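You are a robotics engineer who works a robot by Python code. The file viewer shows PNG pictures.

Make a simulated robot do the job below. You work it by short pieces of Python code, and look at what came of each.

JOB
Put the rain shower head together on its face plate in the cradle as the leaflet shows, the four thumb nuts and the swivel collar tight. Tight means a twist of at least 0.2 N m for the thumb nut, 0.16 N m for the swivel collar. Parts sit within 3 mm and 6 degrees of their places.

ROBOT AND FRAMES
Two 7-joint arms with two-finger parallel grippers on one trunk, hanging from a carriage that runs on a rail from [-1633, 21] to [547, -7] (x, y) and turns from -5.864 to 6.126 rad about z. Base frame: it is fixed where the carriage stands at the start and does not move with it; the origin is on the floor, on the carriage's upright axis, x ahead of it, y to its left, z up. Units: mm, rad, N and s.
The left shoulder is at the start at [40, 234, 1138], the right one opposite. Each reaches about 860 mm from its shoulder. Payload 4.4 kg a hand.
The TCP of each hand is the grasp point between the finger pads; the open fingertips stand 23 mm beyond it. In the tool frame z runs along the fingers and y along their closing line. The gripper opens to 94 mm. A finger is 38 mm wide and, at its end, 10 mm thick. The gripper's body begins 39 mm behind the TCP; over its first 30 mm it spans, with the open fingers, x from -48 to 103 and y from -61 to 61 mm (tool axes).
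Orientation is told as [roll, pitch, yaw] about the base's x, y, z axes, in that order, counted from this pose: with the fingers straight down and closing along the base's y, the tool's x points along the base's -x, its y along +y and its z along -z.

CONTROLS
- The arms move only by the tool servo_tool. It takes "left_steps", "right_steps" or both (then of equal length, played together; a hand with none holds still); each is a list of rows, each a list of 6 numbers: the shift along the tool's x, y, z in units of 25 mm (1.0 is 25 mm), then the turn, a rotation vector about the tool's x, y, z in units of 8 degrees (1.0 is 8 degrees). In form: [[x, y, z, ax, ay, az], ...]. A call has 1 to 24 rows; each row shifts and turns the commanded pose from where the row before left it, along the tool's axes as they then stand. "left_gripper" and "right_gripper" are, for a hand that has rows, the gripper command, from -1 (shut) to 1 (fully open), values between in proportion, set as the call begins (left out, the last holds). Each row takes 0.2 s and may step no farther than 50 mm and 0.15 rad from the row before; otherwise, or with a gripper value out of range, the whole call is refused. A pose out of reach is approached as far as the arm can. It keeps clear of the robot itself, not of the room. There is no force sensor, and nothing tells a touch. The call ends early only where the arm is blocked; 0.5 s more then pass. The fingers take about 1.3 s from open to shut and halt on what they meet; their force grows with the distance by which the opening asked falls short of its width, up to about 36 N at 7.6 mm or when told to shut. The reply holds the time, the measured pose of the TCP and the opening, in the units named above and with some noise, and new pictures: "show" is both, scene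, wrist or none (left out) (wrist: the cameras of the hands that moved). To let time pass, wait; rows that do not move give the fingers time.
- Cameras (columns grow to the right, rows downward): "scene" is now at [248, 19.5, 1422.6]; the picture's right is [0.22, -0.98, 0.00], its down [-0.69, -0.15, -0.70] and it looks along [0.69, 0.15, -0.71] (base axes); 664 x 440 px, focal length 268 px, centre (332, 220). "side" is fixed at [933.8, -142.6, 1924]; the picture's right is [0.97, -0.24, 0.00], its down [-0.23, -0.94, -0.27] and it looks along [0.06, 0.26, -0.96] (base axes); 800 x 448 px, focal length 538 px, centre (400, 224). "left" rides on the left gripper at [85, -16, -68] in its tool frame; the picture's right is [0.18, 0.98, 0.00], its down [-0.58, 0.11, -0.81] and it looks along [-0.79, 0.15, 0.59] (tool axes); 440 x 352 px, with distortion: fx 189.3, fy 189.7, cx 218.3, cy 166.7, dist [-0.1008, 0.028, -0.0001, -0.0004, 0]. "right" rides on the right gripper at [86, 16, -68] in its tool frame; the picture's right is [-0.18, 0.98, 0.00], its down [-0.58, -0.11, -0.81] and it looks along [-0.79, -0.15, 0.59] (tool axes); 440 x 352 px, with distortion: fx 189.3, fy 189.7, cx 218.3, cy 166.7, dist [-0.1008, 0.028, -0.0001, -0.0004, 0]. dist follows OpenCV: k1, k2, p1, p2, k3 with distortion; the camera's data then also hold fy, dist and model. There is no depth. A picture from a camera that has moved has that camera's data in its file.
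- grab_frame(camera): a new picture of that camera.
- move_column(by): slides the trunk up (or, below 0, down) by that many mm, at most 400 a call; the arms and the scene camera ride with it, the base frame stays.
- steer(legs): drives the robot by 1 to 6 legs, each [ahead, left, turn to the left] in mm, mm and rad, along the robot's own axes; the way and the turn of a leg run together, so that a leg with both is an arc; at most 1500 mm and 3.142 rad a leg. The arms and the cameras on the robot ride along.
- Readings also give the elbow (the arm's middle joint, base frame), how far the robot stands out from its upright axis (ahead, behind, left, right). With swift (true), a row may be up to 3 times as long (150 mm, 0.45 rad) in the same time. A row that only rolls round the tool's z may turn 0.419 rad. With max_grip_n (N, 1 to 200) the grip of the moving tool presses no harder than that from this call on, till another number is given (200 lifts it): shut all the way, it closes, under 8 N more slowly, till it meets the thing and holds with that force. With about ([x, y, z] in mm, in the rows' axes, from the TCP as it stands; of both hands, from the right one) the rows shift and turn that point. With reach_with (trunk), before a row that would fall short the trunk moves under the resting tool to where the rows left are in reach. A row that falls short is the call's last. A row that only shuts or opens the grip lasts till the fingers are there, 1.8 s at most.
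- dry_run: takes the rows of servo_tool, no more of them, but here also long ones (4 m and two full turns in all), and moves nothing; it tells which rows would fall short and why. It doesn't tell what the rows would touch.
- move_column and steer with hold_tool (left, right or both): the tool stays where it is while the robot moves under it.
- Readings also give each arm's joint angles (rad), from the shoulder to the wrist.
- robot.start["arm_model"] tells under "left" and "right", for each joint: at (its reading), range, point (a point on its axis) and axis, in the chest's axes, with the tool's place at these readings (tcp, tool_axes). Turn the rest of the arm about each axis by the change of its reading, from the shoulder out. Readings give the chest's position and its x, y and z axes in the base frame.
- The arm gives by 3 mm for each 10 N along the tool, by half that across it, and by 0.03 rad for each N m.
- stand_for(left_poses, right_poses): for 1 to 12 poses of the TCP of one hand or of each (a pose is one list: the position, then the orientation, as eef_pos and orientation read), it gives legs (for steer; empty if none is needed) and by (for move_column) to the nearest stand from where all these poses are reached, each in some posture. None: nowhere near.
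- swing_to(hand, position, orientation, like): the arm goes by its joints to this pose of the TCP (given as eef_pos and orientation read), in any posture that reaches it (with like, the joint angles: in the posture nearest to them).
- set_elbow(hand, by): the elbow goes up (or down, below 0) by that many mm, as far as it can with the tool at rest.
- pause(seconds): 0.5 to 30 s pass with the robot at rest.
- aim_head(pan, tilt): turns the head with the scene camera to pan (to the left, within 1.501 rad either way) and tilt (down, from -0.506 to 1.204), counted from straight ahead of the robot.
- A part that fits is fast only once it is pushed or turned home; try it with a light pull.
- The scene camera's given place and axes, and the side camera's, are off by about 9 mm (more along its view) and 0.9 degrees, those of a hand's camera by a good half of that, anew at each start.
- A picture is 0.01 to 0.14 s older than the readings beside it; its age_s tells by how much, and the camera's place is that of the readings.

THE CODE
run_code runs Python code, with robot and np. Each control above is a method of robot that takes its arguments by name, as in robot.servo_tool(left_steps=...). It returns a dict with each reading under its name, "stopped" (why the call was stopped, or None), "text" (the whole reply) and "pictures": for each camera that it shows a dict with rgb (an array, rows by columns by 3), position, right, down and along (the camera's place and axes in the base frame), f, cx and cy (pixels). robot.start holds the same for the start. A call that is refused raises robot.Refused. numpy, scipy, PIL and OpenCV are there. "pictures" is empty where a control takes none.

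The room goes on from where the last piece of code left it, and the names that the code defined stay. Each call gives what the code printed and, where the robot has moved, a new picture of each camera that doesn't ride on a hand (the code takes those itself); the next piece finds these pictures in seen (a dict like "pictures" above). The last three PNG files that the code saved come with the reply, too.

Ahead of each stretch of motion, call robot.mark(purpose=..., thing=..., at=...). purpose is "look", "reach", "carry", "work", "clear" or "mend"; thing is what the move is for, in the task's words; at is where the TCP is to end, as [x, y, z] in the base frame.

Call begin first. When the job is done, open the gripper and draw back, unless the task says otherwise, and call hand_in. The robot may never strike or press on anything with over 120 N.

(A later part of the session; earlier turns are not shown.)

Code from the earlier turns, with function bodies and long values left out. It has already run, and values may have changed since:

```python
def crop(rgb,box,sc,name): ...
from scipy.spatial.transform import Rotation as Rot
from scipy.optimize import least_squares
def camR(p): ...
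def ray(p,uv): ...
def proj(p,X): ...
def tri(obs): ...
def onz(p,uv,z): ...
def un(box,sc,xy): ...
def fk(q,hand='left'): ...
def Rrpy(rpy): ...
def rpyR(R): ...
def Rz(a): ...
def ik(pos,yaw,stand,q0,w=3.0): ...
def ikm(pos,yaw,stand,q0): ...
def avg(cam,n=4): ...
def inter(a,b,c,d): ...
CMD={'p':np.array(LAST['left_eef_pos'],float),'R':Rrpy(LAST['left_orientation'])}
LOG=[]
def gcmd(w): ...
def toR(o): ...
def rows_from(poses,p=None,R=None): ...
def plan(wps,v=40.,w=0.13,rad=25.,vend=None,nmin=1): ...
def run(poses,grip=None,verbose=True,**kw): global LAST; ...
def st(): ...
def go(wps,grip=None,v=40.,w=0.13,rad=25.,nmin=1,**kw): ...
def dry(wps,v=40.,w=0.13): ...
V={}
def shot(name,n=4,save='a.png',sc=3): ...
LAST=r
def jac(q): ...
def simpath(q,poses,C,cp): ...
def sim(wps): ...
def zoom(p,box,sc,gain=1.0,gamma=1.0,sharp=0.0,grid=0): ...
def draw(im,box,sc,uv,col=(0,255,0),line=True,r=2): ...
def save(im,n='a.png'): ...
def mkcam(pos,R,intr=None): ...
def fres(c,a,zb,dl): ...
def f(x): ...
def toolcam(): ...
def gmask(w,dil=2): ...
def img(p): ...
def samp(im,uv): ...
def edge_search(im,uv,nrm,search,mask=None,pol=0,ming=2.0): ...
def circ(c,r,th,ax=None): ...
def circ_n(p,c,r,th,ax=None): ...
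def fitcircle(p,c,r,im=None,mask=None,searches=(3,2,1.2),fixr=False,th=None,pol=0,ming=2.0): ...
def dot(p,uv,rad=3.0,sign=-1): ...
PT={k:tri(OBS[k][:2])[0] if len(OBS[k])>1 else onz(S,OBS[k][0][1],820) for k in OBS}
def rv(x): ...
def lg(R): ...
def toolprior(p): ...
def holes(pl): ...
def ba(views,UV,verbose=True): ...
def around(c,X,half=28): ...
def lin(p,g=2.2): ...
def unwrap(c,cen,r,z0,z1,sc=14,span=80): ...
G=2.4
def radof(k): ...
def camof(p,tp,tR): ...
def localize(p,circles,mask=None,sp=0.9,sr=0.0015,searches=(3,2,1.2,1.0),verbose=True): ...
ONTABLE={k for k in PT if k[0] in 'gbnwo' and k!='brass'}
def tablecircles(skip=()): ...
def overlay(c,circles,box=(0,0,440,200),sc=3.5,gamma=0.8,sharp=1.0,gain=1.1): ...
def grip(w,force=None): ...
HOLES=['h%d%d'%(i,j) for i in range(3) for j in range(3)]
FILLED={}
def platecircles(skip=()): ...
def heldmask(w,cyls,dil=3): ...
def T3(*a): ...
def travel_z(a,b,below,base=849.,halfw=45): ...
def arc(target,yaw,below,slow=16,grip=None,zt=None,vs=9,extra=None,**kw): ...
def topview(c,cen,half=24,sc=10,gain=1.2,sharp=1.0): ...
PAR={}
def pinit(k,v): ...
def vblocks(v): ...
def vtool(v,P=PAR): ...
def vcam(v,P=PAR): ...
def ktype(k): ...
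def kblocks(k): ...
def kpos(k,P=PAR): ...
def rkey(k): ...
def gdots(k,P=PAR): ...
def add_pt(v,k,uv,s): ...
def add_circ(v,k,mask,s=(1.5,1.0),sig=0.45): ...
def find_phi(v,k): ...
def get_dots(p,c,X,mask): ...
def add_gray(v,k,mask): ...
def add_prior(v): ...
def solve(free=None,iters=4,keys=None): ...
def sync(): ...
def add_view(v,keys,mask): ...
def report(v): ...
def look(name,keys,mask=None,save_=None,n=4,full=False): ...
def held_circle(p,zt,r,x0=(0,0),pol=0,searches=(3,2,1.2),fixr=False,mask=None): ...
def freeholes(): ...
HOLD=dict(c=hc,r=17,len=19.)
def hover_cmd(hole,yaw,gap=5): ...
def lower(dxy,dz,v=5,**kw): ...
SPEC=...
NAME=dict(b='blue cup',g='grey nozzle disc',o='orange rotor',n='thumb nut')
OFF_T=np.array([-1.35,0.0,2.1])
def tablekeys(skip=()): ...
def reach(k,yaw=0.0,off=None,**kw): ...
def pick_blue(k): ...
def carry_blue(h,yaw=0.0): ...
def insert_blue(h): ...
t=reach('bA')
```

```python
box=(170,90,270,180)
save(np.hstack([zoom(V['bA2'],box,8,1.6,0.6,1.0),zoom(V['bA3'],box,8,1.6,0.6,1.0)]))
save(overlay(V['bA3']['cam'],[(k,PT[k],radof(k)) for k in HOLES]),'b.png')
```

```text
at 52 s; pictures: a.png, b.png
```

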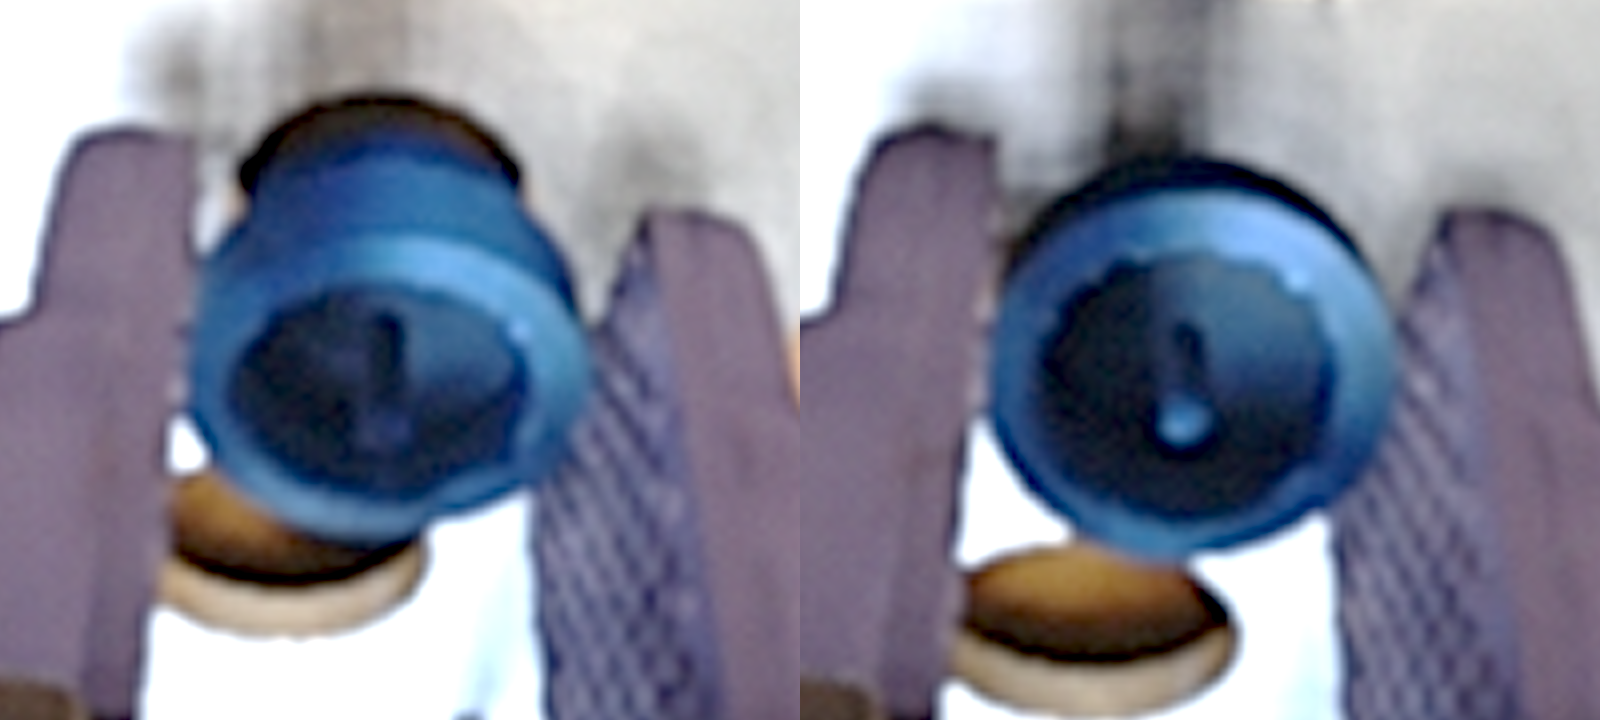

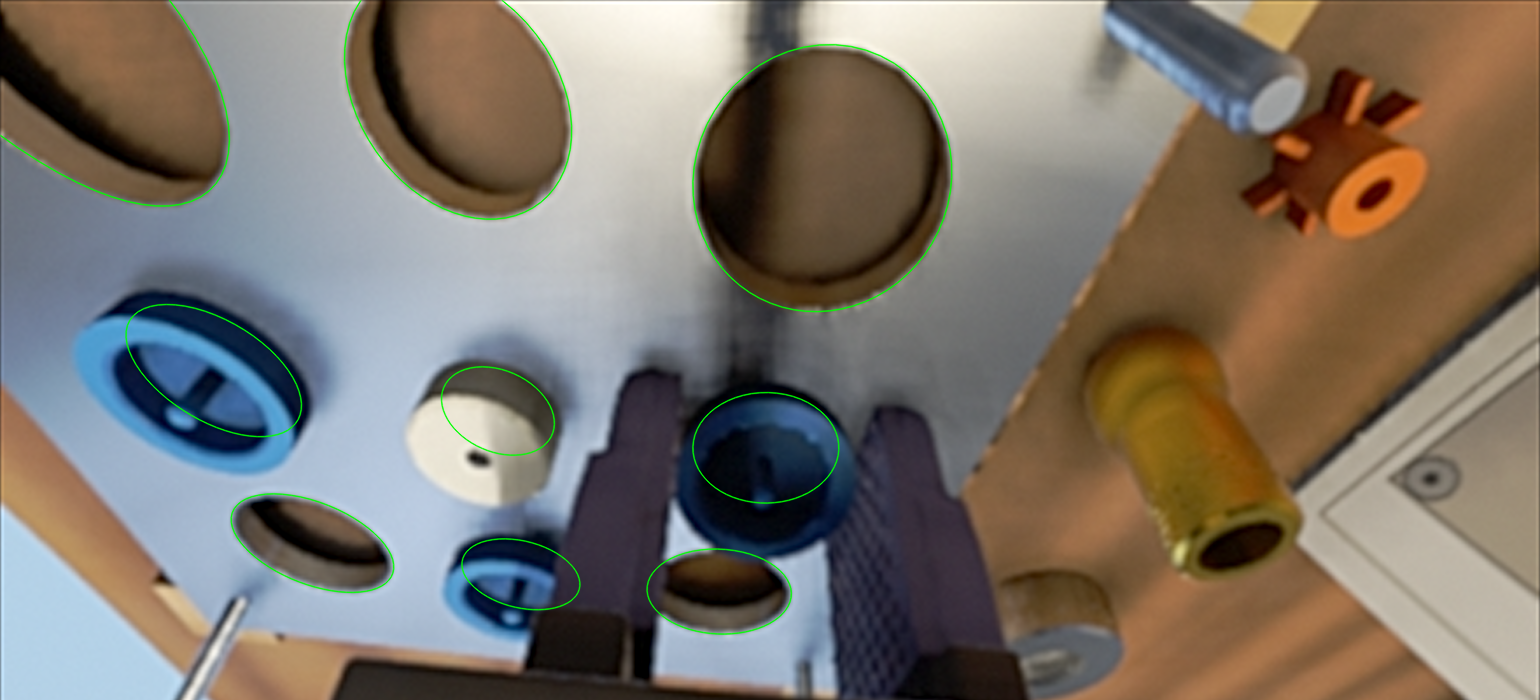

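```python
def Ry(a): return Rot.from_euler('y',a).as_matrix()
def fit_tilt(p,c0,th0,r,searches=(4,3,2,1.2),mask=None,rs=0.05):
    c=dict(p); c.update(toolcam()); im=lin(p,G); mask=gmask(p['w'],1) if mask is None else mask; th=np.linspace(0,2*np.pi,72,endpoint=False); x=np.r_[c0,th0,r]
    for s in searches:
        uv,n=circ_n(c,x[:3],x[4],th,Ry(x[3])); e,ok,g=edge_search(im,uv,n,s,mask,0,0.3)
        f=lambda y:np.r_[((proj(c,circ(y[:3],y[4],th[ok],Ry(y[3])))-e[ok])*n[ok]).sum(1)/0.3,(y[4]-r)/rs,y[1]/0.1]
        o=least_squares(f,x,loss='soft_l1'); x=o.x
    print('  tilt fit c',x[:3],'deg %.1f r %.2f rms %.2f'%(np.degrees(x[3]),x[4],0.3*np.sqrt(np.mean(o.fun**2))),'sd',np.sqrt(np.diag(np.linalg.inv(o.jac.T@o.jac)))*[1,1,1,57,1]); return x
for v in('bD1','bD2','bD3','bA1','bA2'): fit_tilt(V[v],[0,0,16],0,16.92)
p=V['bA3']; x=fit_tilt(p,[0.5,0,14.5],-0.35,16.92)
Rw=p['tR']@Ry(x[3]); top=p['tp']+p['tR']@x[:3]
ZP=837.7
for nm,q in dict(top=(0,0,0),farbot=(-14,0,19),nearbot=(14,0,19),nearflange=(17,0,8)).items(): print(nm,top+Rw@q-np.r_[PT['h10'][:2],ZP])
box=(170,90,270,180); z=zoom(p,box,10,1.6,0.6,1.0); th=np.linspace(0,6.283,80)
for dz,r_ in((0,17),(8,17),(0,12),(-3.5,2),(8,2)): draw(z,box,10,proj(toolcam(),circ(x[:3]+Ry(x[3])@[0,0,dz],r_,th,Ry(x[3]))))
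save(z)
```

```text
tilt fit c [-0.67  0.09 17.06] deg -1.0 r 16.90 rms 0.13 sd [0.55 0.11 0.58 0.51 0.05]
  tilt fit c [-0.74  0.09 17.42] deg -0.2 r 16.90 rms 0.21 sd [0.66 0.11 0.69 0.56 0.05]
  tilt fit c [-0.75  0.09 17.2 ] deg -0.6 r 16.90 rms 0.09 sd [0.53 0.1  0.55 0.48 0.05]
  tilt fit c [-0.85  0.12 16.81] deg -0.9 r 16.90 rms 0.16 sd [0.58 0.12 0.6  0.52 0.05]
  tilt fit c [-0.    0.06 16.23] deg 0.7 r 16.91 rms 0.26 sd [0.65 0.1  0.68 0.59 0.05]
  tilt fit c [ 0.79  0.06 16.11] deg -14.8 r 16.91 rms 0.22 sd [0.44 0.09 0.47 0.68 0.05]
top [-2.39 -0.67 11.53]
farbot [15.94 -0.62 -3.33]
nearbot [-11.15  -0.78 -10.39]
nearflange [-16.83  -0.78  -0.5 ]
at 52 s; pictures: a.png
```

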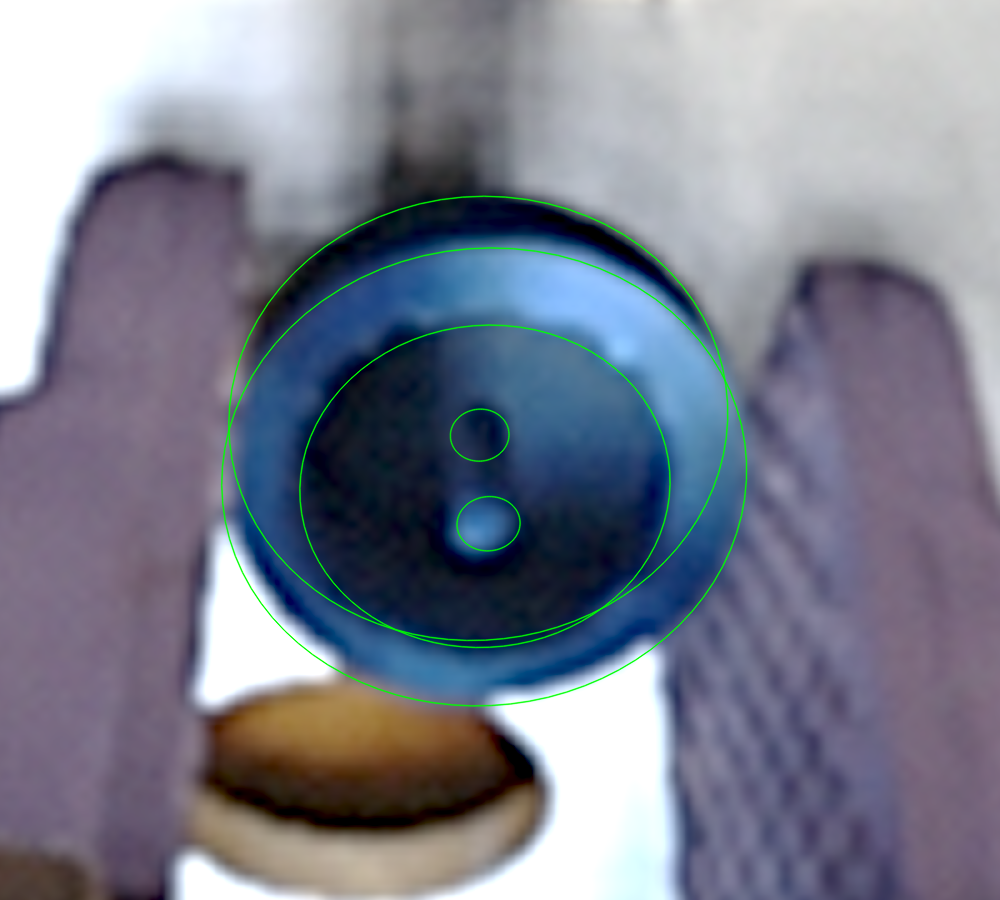

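```python
robot.mark(purpose='mend',thing='blue cup',at=[1073,248,865])
hcT=x[:3].copy(); H=np.r_[PT['h10'][:2],837.2]; OFF=np.array([-0.7,0,1.6])
ps=[]
for al,xt,zt_ in((15,-2.9,13.0),(12,-2.7,13.7),(9,-2.25,14),(6,-1.65,13.9),(4,-1.2,13.3),(4,-1.1,12.5),(4,-1.1,11.9),(4,-1.1,11.9)):
    R=Ry(np.radians(14.8-al))@toR(0.0); ps.append((H+[xt,0,zt_]-R@hcT-OFF,R))
print(np.array([q for q,_ in ps]))
run(ps)
p=look('bA3b',[q for q in freeholes() if q!='h10'],HOLD['cyl'])
x=fit_tilt(p,hcT,-0.26,16.92); Rw=p['tR']@Ry(x[3]); top=p['tp']+p['tR']@x[:3]; print(top-H,np.degrees(np.arcsin(-Rw[0,2])))
save(zoom(p,(150,80,290,190),9,1.6,0.6,1.0))
```

```text
[[1069.75  248.2   864.72]
 [1070.8   248.2   865.36]
 [1072.08  248.2   865.55]
 [1073.51  248.2   865.3 ]
 [1074.51  248.2   864.58]
 [1074.61  248.2   863.78]
 [1074.61  248.2   863.18]
 [1074.61  248.2   863.18]]
t 53.5 cmd [1074.61  248.2   863.18] err [-2.01 -0.3   1.42] rpy [0.001, 0.191, 0.005] rerr [1. 3. 5.] w 32.5 
   q [0.717, 1.169, -1.459, 1.222, 1.621, -0.977, 0.588] elb [898.9, 375.2, 1247.3] chest [447.9, -6.2, 1377.9]
bA3b tool [1073.99  248.08  865.11] vs read [ 0.85 -0.32 -0.01] [ 0.3  0.4 -1. ] sd [0.07 0.06 0.11] true-cmd [-0.63 -0.12  1.93] [1.4 0.9 2.8]
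     prior:0.6 h00:0.3 h01:0.3 h02:0.3 h20:0.2 h22:0.2
  tilt fit c [ 0.66  0.06 16.23] deg -15.2 r 16.91 rms 0.18 sd [0.43 0.09 0.47 0.68 0.05]
[-0.93 -0.11 12.1 ] -4.393641746977987
at 54 s; pictures: scene, side, a.png
```

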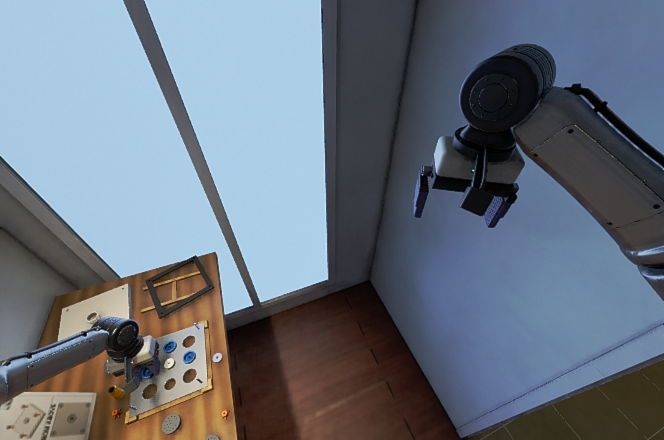

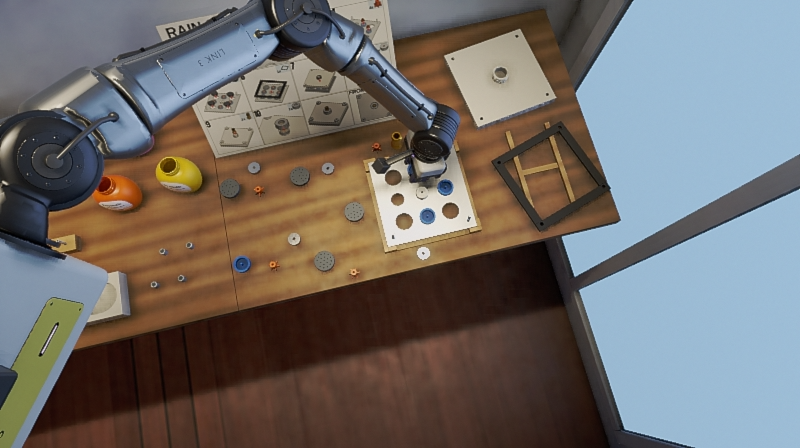

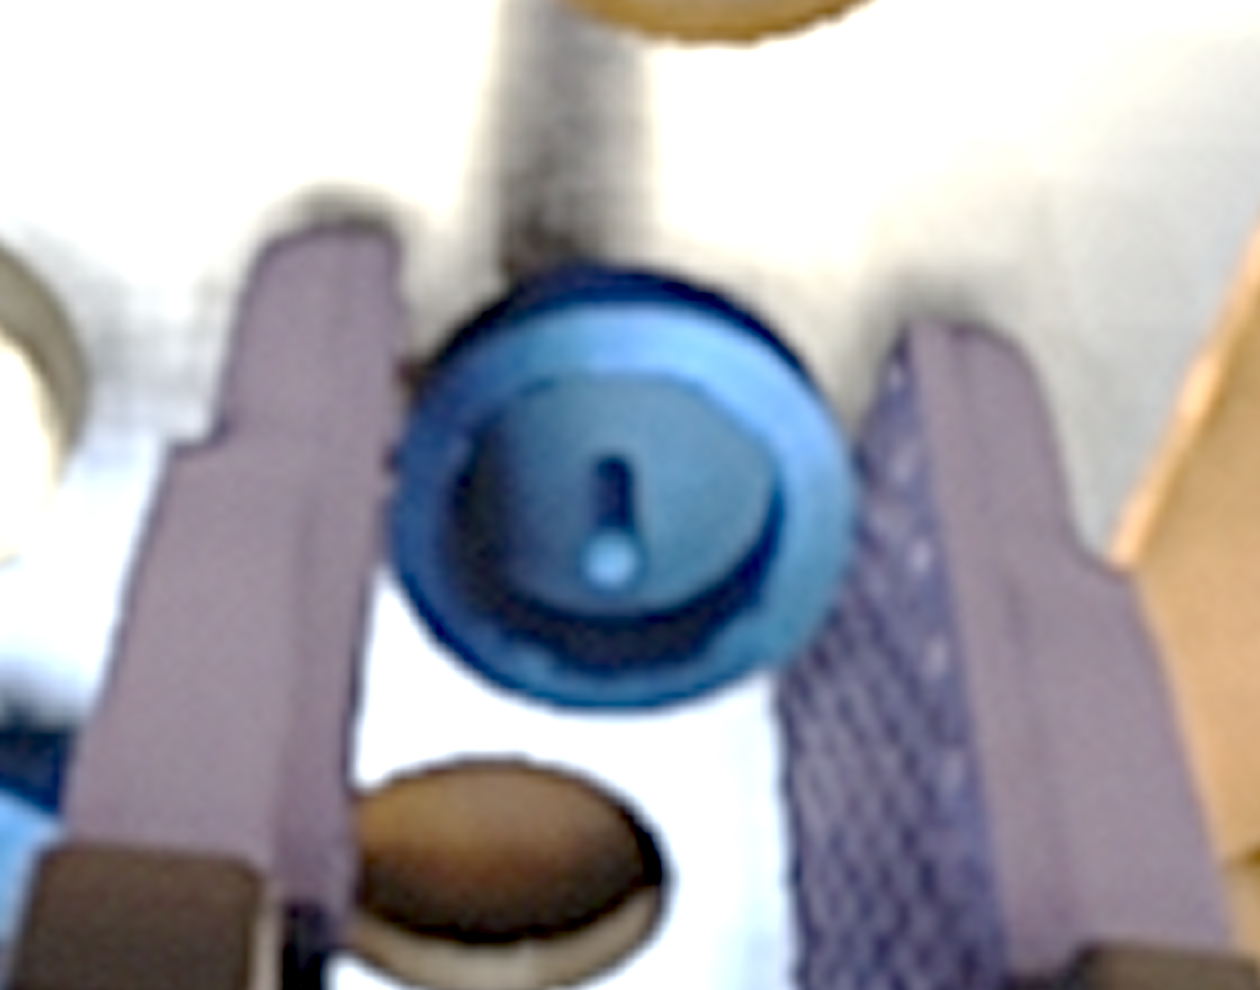

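```python
robot.mark(purpose='clear',thing='blue cup',at=[1071,248,900])
grip(48,200); FILLED['h10']='bA'
p=look('bA4',freeholes(),HOLD['cyl']); c=p['cam']
x=fit_tilt(p,p['tR'].T@(PT['h10']+[0,0,8.7]-p['tp']),-0.19,16.92); Rw=p['tR']@Ry(x[3]); top=p['tp']+p['tR']@x[:3]; print(top-PT['h10'],np.degrees(np.arcsin(-Rw[0,2])))
o=fitcircle(c,PT['h10']+[0,0,8.9],16.85,im=lin(p,G),mask=gmask(p['w']),ming=0.3); print('seated',o['c']-PT['h10'],o['r'],o['rms'])
save(zoom(p,(60,50,310,190),6,1.3,0.7,1.0))
```

```text
t 54.5 cmd [1074.61  248.2   863.18] err [-2.01 -0.3   1.32] rpy [0.001, 0.191, 0.005] rerr [1. 3. 5.] w 48.2 
   q [0.717, 1.169, -1.459, 1.222, 1.621, -0.977, 0.588] elb [899.0, 371.4, 1247.6] chest [447.8, -6.2, 1377.9]
bA4 tool [1073.93  248.06  864.99] vs read [ 0.79 -0.29 -0.04] [ 0.1  0.4 -0.7] sd [0.07 0.06 0.11] true-cmd [-0.69 -0.14  1.81] [1.2 0.9 3.2]
     prior:0.5 h00:0.3 h01:0.3 h02:0.3 h20:0.2 h22:0.2
  tilt fit c [-0.55 -0.02 18.92] deg -10.4 r 16.92 rms 0.23 sd [0.3  0.06 0.32 0.37 0.05]
[-0.31 -0.21  9.67] 0.4469873743270576
seated [ 0.16 -0.13  8.9 ] 17.00912493862676 0.07896060771899246
at 55 s; pictures: scene, side, a.png
```

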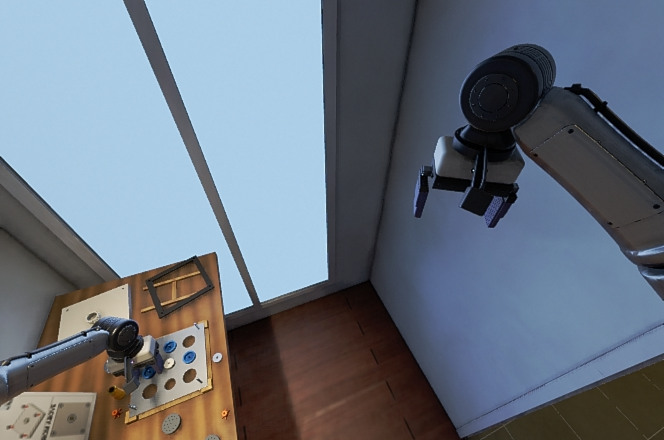

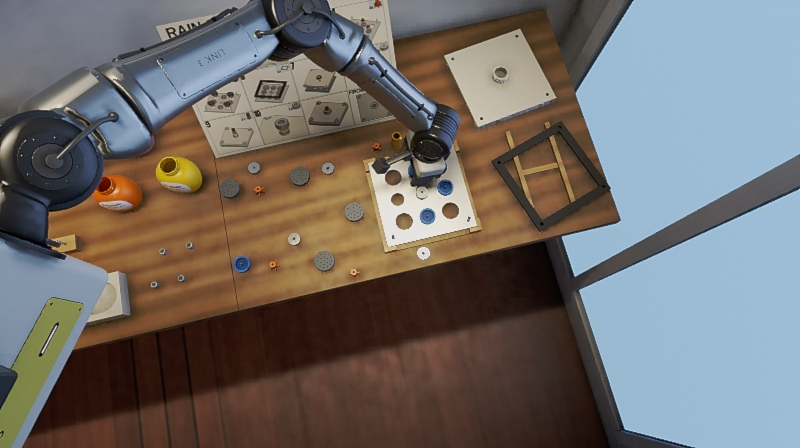

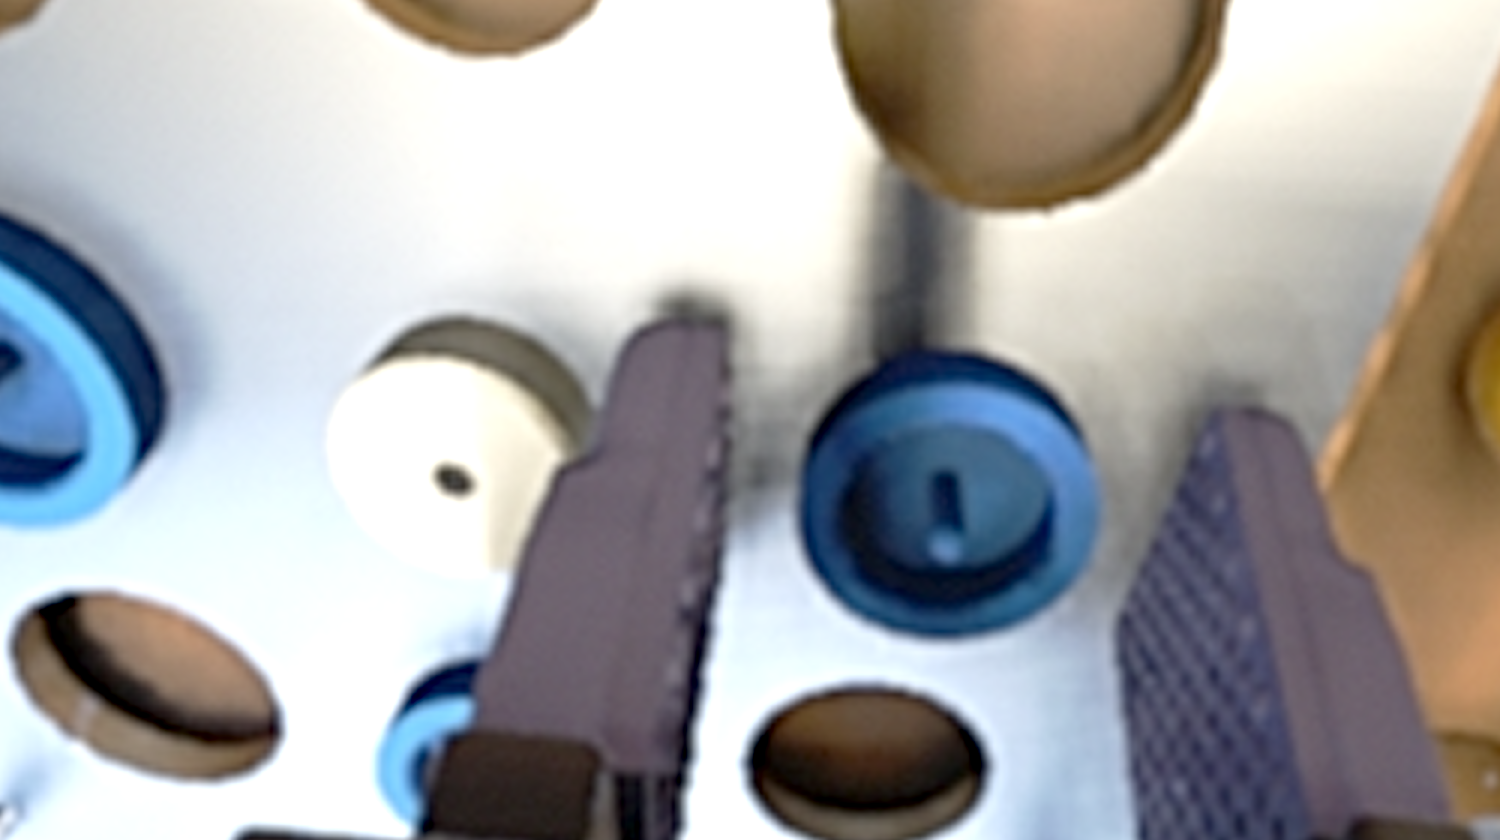

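```python
def arc(target,yaw,below,slow=18,grip=None,zt=None,tail=(5,4,3,2,1),extra=None,**kw):
    a=CMD['p'].copy(); b=np.array(target,float); slow=sum(tail)+3
    zt=travel_z(a,b,below) if zt is None else zt; zt=max(zt,b[2]+slow+8)
    wp=[((a[0],a[1],max(zt,a[2])),None)]+(extra or [])+[((b[0],b[1],zt),yaw),((b[0],b[1],b[2]+sum(tail)),yaw)]
    ps=plan(wp,rad=20); z=sum(tail)
    for t in tail: z-=t; ps.append((b+[0,0,z],toR(yaw)))
    return run(ps,grip,**kw)
OFF_P=np.array([-0.85,0.0,1.6])
def held_err(name,h):
    p=look(name,[q for q in freeholes() if q!=h]+EXTRA(h),HOLD['cyl'],'b.png')
    hc=held_circle(p,HOLD['c'][2],HOLD['r'],HOLD['c']); sh=hc-HOLD['c']; hc=(hc+HOLD['c'])/2
    e=p['tp']+p['tR']@np.r_[hc[:2],hc[2]+16]-PT[h]; print('bottom-hole',e); HOLD['e']=e; HOLD['z']=p['tp'][2]; return e
def EXTRA(h): return []
find_phi('bA0','gA'); add_gray('bA0','gA',V['bA0']['mask']); solve(iters=3); print(PT['gA'],PAR['phi_gA'])
t=reach('bB',tail=(8,5,2)); assert np.abs(t[:2]).max()<2.5
pick_blue('bB')
h='h01'; robot.mark(purpose='carry',thing='blue cup',at=[1019,197,862])
arc(hover_cmd(PT[h],0.0,2.0),0.0,36)
e=held_err('bB2',h)
```

```text
[678.16 309.23 839.2 ] [1.22]
t 58.3 cmd [677.05 141.25 853.2 ] err [0.05 0.65 2.3 ] rpy [-0.003, 0.006, 0.002] rerr [-3.  6.  2.] w 48.2 
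   q [0.262, 1.04, -1.67, 2.231, 0.192, -1.178, 2.155] elb [831.9, 388.5, 1170.5] chest [447.1, -6.9, 1378.3]
bB0 tool [676.93 141.62 855.47] vs read [-0.24  0.38 -0.13] [-0.3 -0.1 -0.2] sd [0.36 0.34 0.29] true-cmd [-0.12  0.38  2.27] [-4.5  4.7  1.7]
     prior:0.3 bB:0.3 gA:0.4 nA:0.4 oA:0.3 oB:0.2
part in tool [ 1.07 -0.45 16.19]
t 59.9 cmd [677.05 141.25 853.2 ] err [-0.25  0.45  2.3 ] rpy [0.004, 0.001, 0.004] rerr [4. 1. 4.] w 32.6 
   q [0.262, 1.037, -1.669, 2.231, 0.194, -1.19, 2.154] elb [829.5, 387.3, 1167.1] chest [447.0, -6.9, 1378.3]
bB1 tool [676.55 141.1  855.58] vs read [ 0.1   0.11 -0.3 ] [-0.3  0.6 -0.9] sd [0.31 0.49 0.33] true-cmd [-0.5  -0.14  2.38] [2.4 0.9 2.2]
     prior:0.3 gA:0.4 nA:0.3 oA:0.3
  held [ 0.56 -0.07 16.14] r 17.02 frac 0.63 rms 0.09
t 63.6 cmd [1019.67  197.    872.49] err [-1.17  1.2   1.31] rpy [0.002, 0.001, 0.004] rerr [2. 1. 4.] w 32.6 
   q [0.667, 1.241, -1.47, 1.607, 1.187, -0.843, 1.105] elb [890.2, 395.0, 1262.6] chest [447.0, -6.9, 1378.4]
bB2 tool [1018.53  197.75  874.04] vs read [ 0.41 -0.54  0.01] [ 0.5 -0.  -0.7] sd [0.22 0.13 0.24] true-cmd [-1.14  0.75  1.55] [2.2 0.3 1.2]
     prior:0.4 h00:0.3 h02:0.2
  held [ 0.74 -0.08 16.14] r 16.90 frac 0.57 rms 0.09
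bottom-hole [-0.39  0.81  4.95]
at 64 s; pictures: scene, side, a.png, b.png
```

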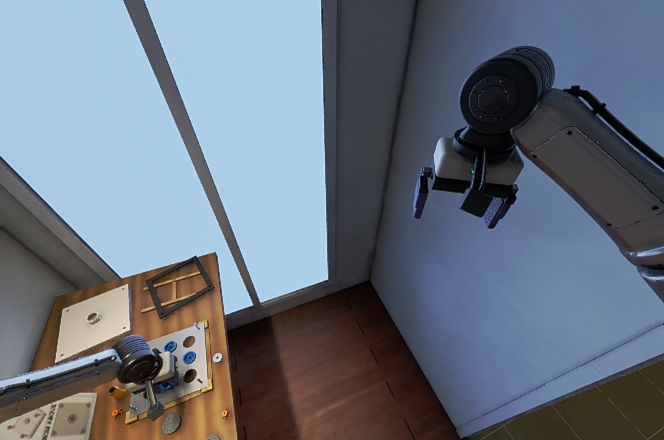

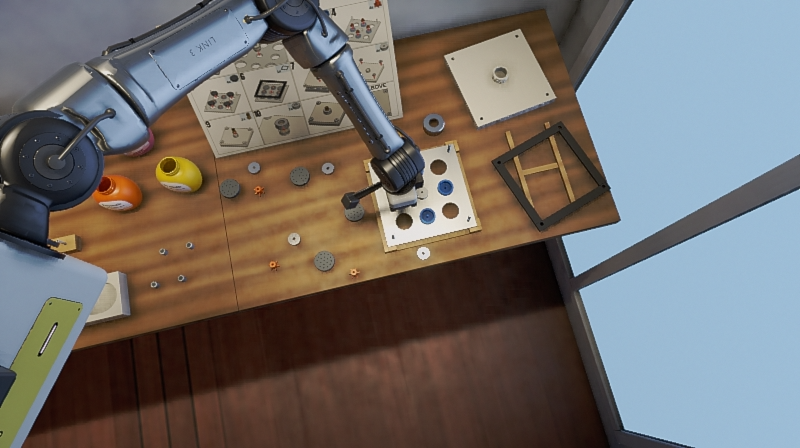

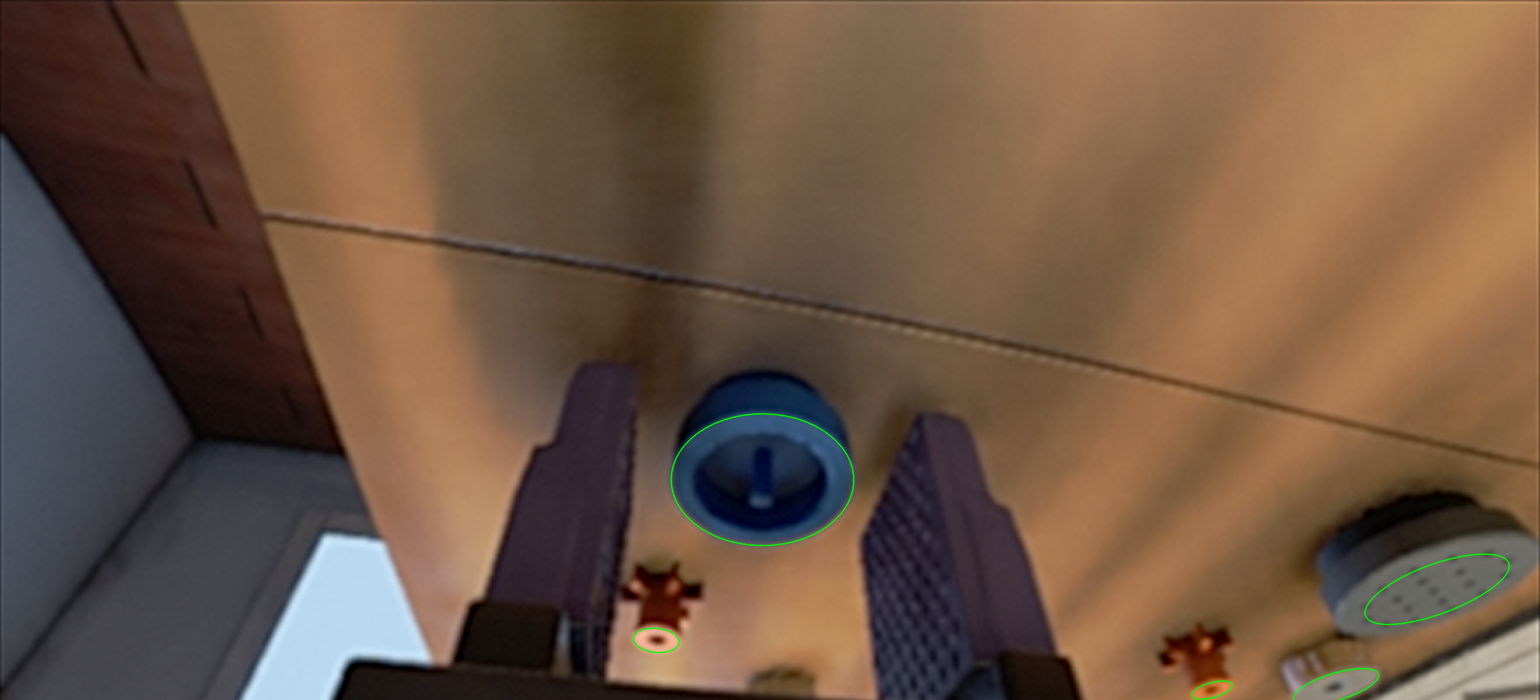

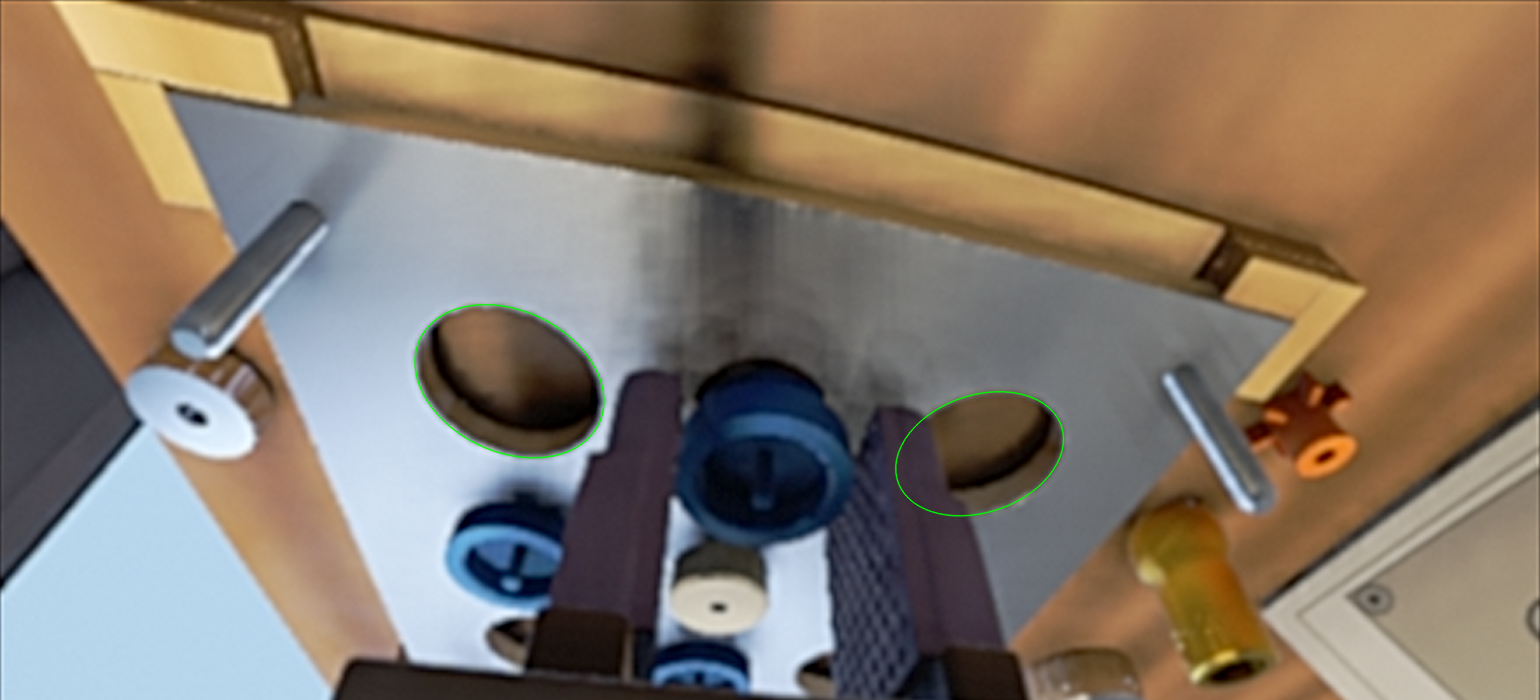

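```python
def EXTRA(h): return [k for k in ('nD','oD') if k in ONTABLE]
for k in('nD','oD'): add_circ('bB2',k,V['bB2']['mask'],(3,2,1))
solve(iters=3); report('bB2'); p=V['bB2']
e=p['tp']+p['tR']@np.r_[0.65,-0.07,16.14+16]-PT[h]; print(e)
def nudge(d,n=3):
    a=CMD['p'].copy(); d=np.array(d,float); fr={1:[1],2:[.65,1],3:[.5,.85,1],4:[.35,.65,.88,1],5:[.3,.55,.76,.92,1]}[n]
    return run([(a+d*[min(1,1.6*t),min(1,1.6*t),t],CMD['R'].copy()) for t in fr])
nudge([-e[0],-e[1],-3.0])
e=held_err('bB2b',h)
```

```text
bB2 tool [1018.54  197.78  874.01] vs read [ 0.43 -0.51 -0.02] [1.2 0.1 0.2] sd [0.25 0.22 0.22] true-cmd [-1.13  0.78  1.52] [2.9 0.4 2.2]
     prior:0.5 h00:0.3 h02:0.3 nD:0.2 oD:0.3
[-0.36  0.83  4.93]
t 64.4 cmd [1020.04  196.17  869.49] err [-2.34  2.03  1.91] rpy [0.004, 0.001, 0.004] rerr [4. 1. 4.] w 32.6 
   q [0.663, 1.236, -1.471, 1.599, 1.187, -0.838, 1.105] elb [887.5, 393.5, 1260.5] chest [447.0, -6.9, 1378.4]
bB2b tool [1018.49  197.62  870.89] vs read [ 0.18 -0.07 -0.2 ] [ 0.9 -0.  -0.7] sd [0.1  0.12 0.08] true-cmd [-1.54  1.45  1.4 ] [3.2 0.6 2.6]
     prior:0.3 h00:0.4 h02:0.3 nD:0.2 oD:0.3
  held [ 0.72 -0.08 16.14] r 16.89 frac 0.62 rms 0.10
bottom-hole [-0.41  0.68  1.8 ]
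at 64 s; pictures: scene, side, b.png
```

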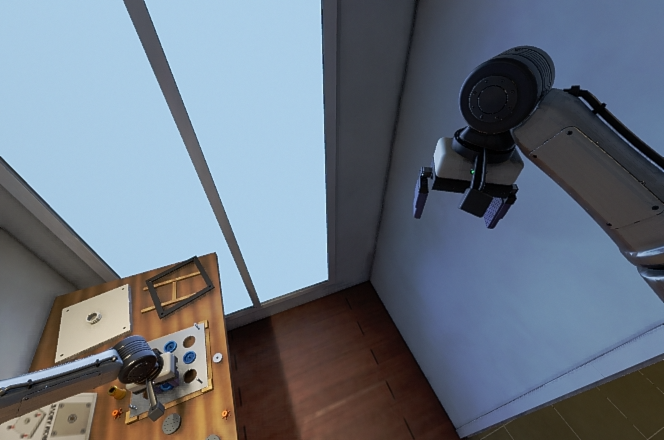

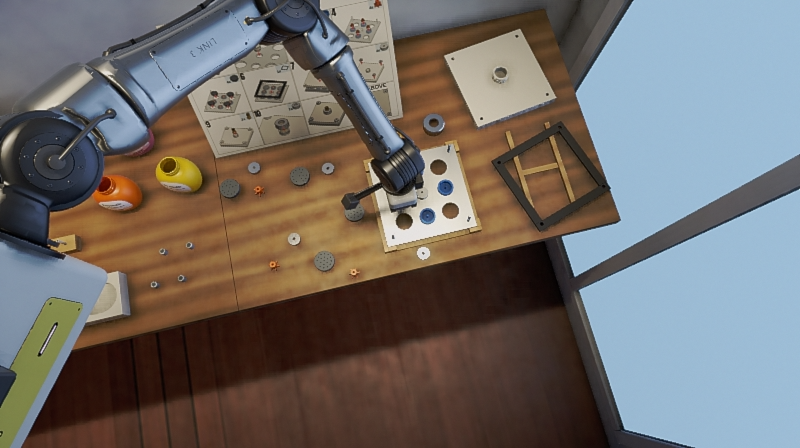

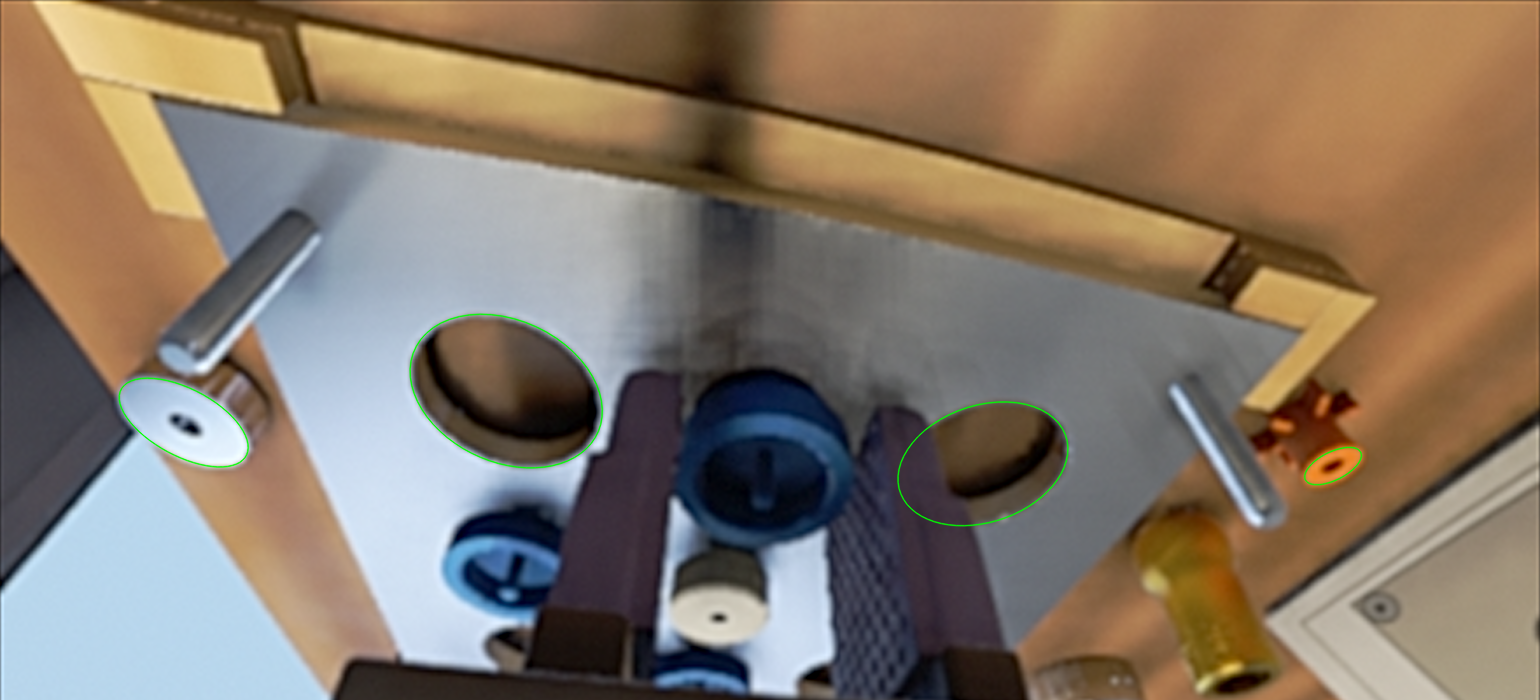

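```python
nudge([0.3,-0.7,-0.3],2)
e=held_err('bB2c',h)
for l in LOG[-3:]: print(l[6],l[4])
```

```text
t 64.9 cmd [1020.34  195.47  869.19] err [-0.94  1.73  1.21] rpy [0.004, 0.001, 0.004] rerr [4. 1. 4.] w 32.6 
   q [0.663, 1.232, -1.47, 1.599, 1.185, -0.841, 1.105] elb [889.4, 392.9, 1261.6] chest [447.1, -7.0, 1378.4]
bB2c tool [1019.01  196.2   870.77] vs read [-0.37 -0.98  1.12] [-0.1 -0.  -0.2] sd [0.09 0.12 0.07] true-cmd [-1.33  0.74  1.58] [3.4 1.3 2.7]
     prior:0.8 h00:0.3 h02:0.3 nD:0.2 oD:0.3
  held [ 0.73 -0.08 16.14] r 16.90 frac 0.60 rms 0.15
bottom-hole [ 0.08 -0.72  1.69]
[ 0.67  1.24 -1.47  1.61  1.19 -0.84  1.1 ] [0. 0. 0.]
[ 0.66  1.24 -1.47  1.6   1.19 -0.84  1.1 ] [0. 0. 0.]
[ 0.66  1.23 -1.47  1.6   1.19 -0.84  1.1 ] [0. 0. 0.]
at 65 s; pictures: scene, side, b.png
```

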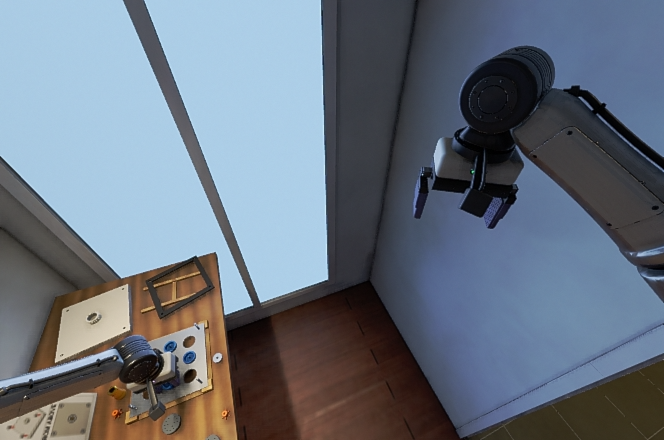

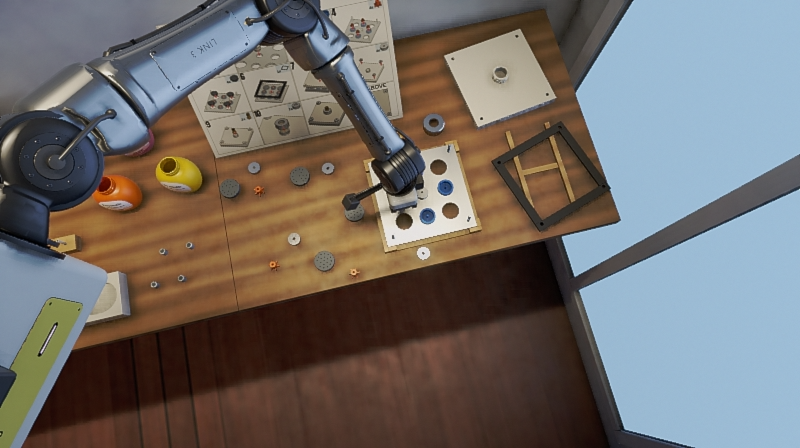

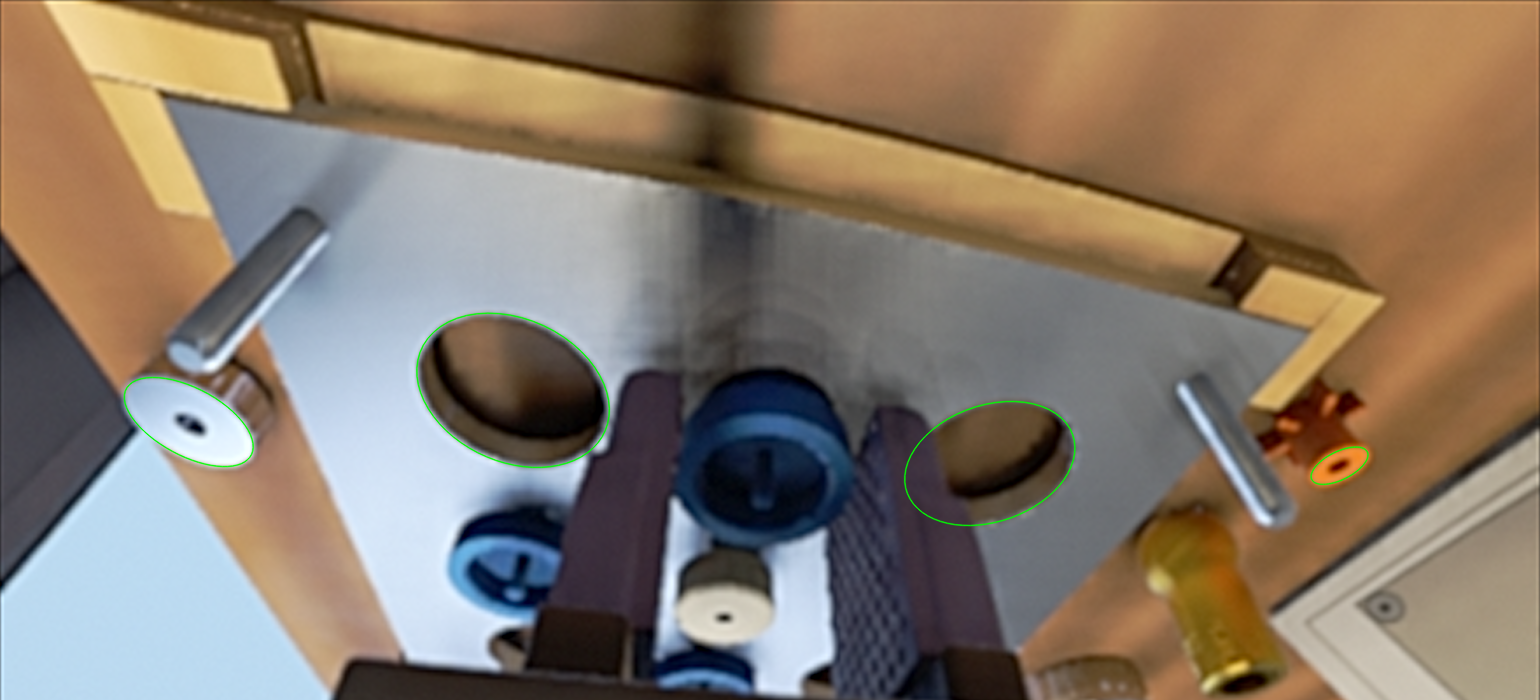

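```python
Q=np.array([l[6] for l in LOG])
np.set_printoptions(precision=3)
for j in range(7):
    ss=np.arange(0.0011,0.004,0.000002); u=np.unique(Q[:,j]); sc=np.abs(np.exp(2j*np.pi*u[None]/ss[:,None]).mean(1)); i=np.argsort(-sc)[0]; print(j,len(u),ss[i].round(6),sc[i].round(2))
for v in('w2','w3','w6','bC2','bC3','bC4','bD2','bD3','bD4','bA2','bB2','bB2b','bB2c'):
    p=V[v]; tp,tR=vtool(v); C=np.array(LAST['chest axes']).T; t,Rt,_=fk(p['q'])
    print(v,p['q'],'true-cmd',(tp-p['cmd'][0]).round(2),'true-fk',(tp-(C@t+[447.7,-6.3,1378])).round(2),'true-eef',(tp-p['eef']).round(2),p['chest'])
np.set_printoptions(precision=2)
```

```text
0 22 0.002342 0.5
1 23 0.002342 0.54
2 18 0.001106 0.56
3 22 0.002342 0.55
4 23 0.001742 0.55
5 22 0.002342 0.53
6 22 0.001746 0.65
w2 [ 0.747  1.182 -1.48   1.429  1.323 -0.866  0.93 ] true-cmd [-1.75  0.32  1.08] true-fk [-0.16 -0.08 -0.86] true-eef [-0.15  0.42  0.68] [ 448.1   -6.1 1378.2]
w3 [ 0.731  1.154 -1.482  1.386  1.326 -0.846  0.916] true-cmd [-1.13 -0.1   1.93] true-fk [ 0.16 -0.37 -0.44] true-eef [-1.03 -0.4   1.03] [ 448.1   -6.1 1378.1]
w6 [ 0.73   1.152 -1.48   1.384  1.323 -0.845  0.92 ] true-cmd [-0.86 -0.29  3.12] true-fk [-0.26  0.09 -0.68] true-eef [ 0.14 -0.19 -0.58] [ 448.2   -6.1 1378.2]
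bC2 [ 0.792  1.094 -1.449  1.206  1.429 -0.913  0.745] true-cmd [-1.14  0.26  1.2 ] true-fk [ 0.7   0.2  -1.41] true-eef [0.14 0.1  0.37] [ 447.9   -5.8 1375.6]
bC3 [ 0.775  1.068 -1.445  1.162  1.436 -0.894  0.724] true-cmd [-1.17  0.58  2.77] true-fk [-0.37  0.17 -2.34] true-eef [0.31 0.12 1.04] [ 447.9   -5.8 1375.7]
bC4 [ 0.775  1.066 -1.445  1.161  1.436 -0.894  0.724] true-cmd [-0.57 -0.54  2.74] true-fk [ 0.38 -0.   -1.9 ] true-eef [-1.09 -1.2  -0.29] [ 448.2   -6.  1375.6]
bD2 [ 0.791  1.105 -1.48   1.442  1.265 -0.93   1.03 ] true-cmd [-0.71  0.06  1.13] true-fk [ 0.05 -0.35 -0.94] true-eef [-1.09  0.51  1.61] [ 447.8   -6.2 1378.3]
bD3 [ 0.771  1.077 -1.48   1.4    1.264 -0.908  1.019] true-cmd [-0.97  0.03  1.83] true-fk [ 0.4   0.25 -1.03] true-eef [ 0.1   0.45 -1.12] [ 447.9   -6.1 1378.4]
bD4 [ 0.771  1.077 -1.48   1.4    1.264 -0.908  1.019] true-cmd [-0.92  0.18  1.69] true-fk [ 0.45  0.41 -1.16] true-eef [ 0.15  0.51 -1.15] [ 447.8   -6.2 1378.3]
bA2 [ 0.712  1.257 -1.492  1.407  1.401 -0.803  0.815] true-cmd [-1.61  0.28  0.84] true-fk [ 0.23 -0.39 -1.01] true-eef [ 0.18 -0.42 -0.75] [ 447.8   -6.2 1377.9]
bB2 [ 0.667  1.241 -1.47   1.607  1.187 -0.843  1.105] true-cmd [-1.13  0.78  1.52] true-fk [-0.59  0.05  0.47] true-eef [ 0.04 -0.42  0.21] [ 447.    -6.9 1378.4]
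bB2b [ 0.663  1.236 -1.471  1.599  1.187 -0.838  1.105] true-cmd [-1.54  1.45  1.4 ] true-fk [-0.26 -0.53  0.43] true-eef [ 0.79 -0.58 -0.51] [ 447.    -6.9 1378.4]
bB2c [ 0.663  1.232 -1.47   1.599  1.185 -0.841  1.105] true-cmd [-1.33  0.74  1.58] true-fk [0.76 0.08 0.87] true-eef [-0.39 -1.    0.37] [ 447.1   -7.  1378.4]
at 65 s; pictures: none, as the robot has not moved
```

```python
nudge([-0.15,0.6,-3.4],4)
e=held_err('bB3',h); x=fit_tilt(V['bB3'],HOLD['c'],0,16.92)
```

```text
t 65.8 cmd [1020.19  196.07  865.79] err [-0.99  0.93  0.51] rpy [0.004, 0.001, 0.004] rerr [4. 1. 4.] w 32.6 
   q [0.705, 1.234, -1.527, 1.597, 1.192, -0.822, 1.114] elb [893.1, 392.8, 1260.8] chest [447.5, -6.0, 1376.2]
bB3 tool [1018.43  196.84  867.28] vs read [0.28 0.59 0.62] [ 1.3  0.  -0.2] sd [0.09 0.11 0.07] true-cmd [-1.76  0.77  1.49] [3.8 0.5 2. ]
     prior:0.6 h00:0.5 h02:0.3 nD:0.2 oD:0.2
  held [ 0.85 -0.05 16.14] r 17.36 frac 0.62 rms 0.09
bottom-hole [-0.54 -0.07 -1.8 ]
  tilt fit c [ 0.26  0.03 16.77] deg -2.7 r 16.91 rms 0.19 sd [0.52 0.09 0.54 0.53 0.05]
at 66 s; pictures: scene, side, b.png
```

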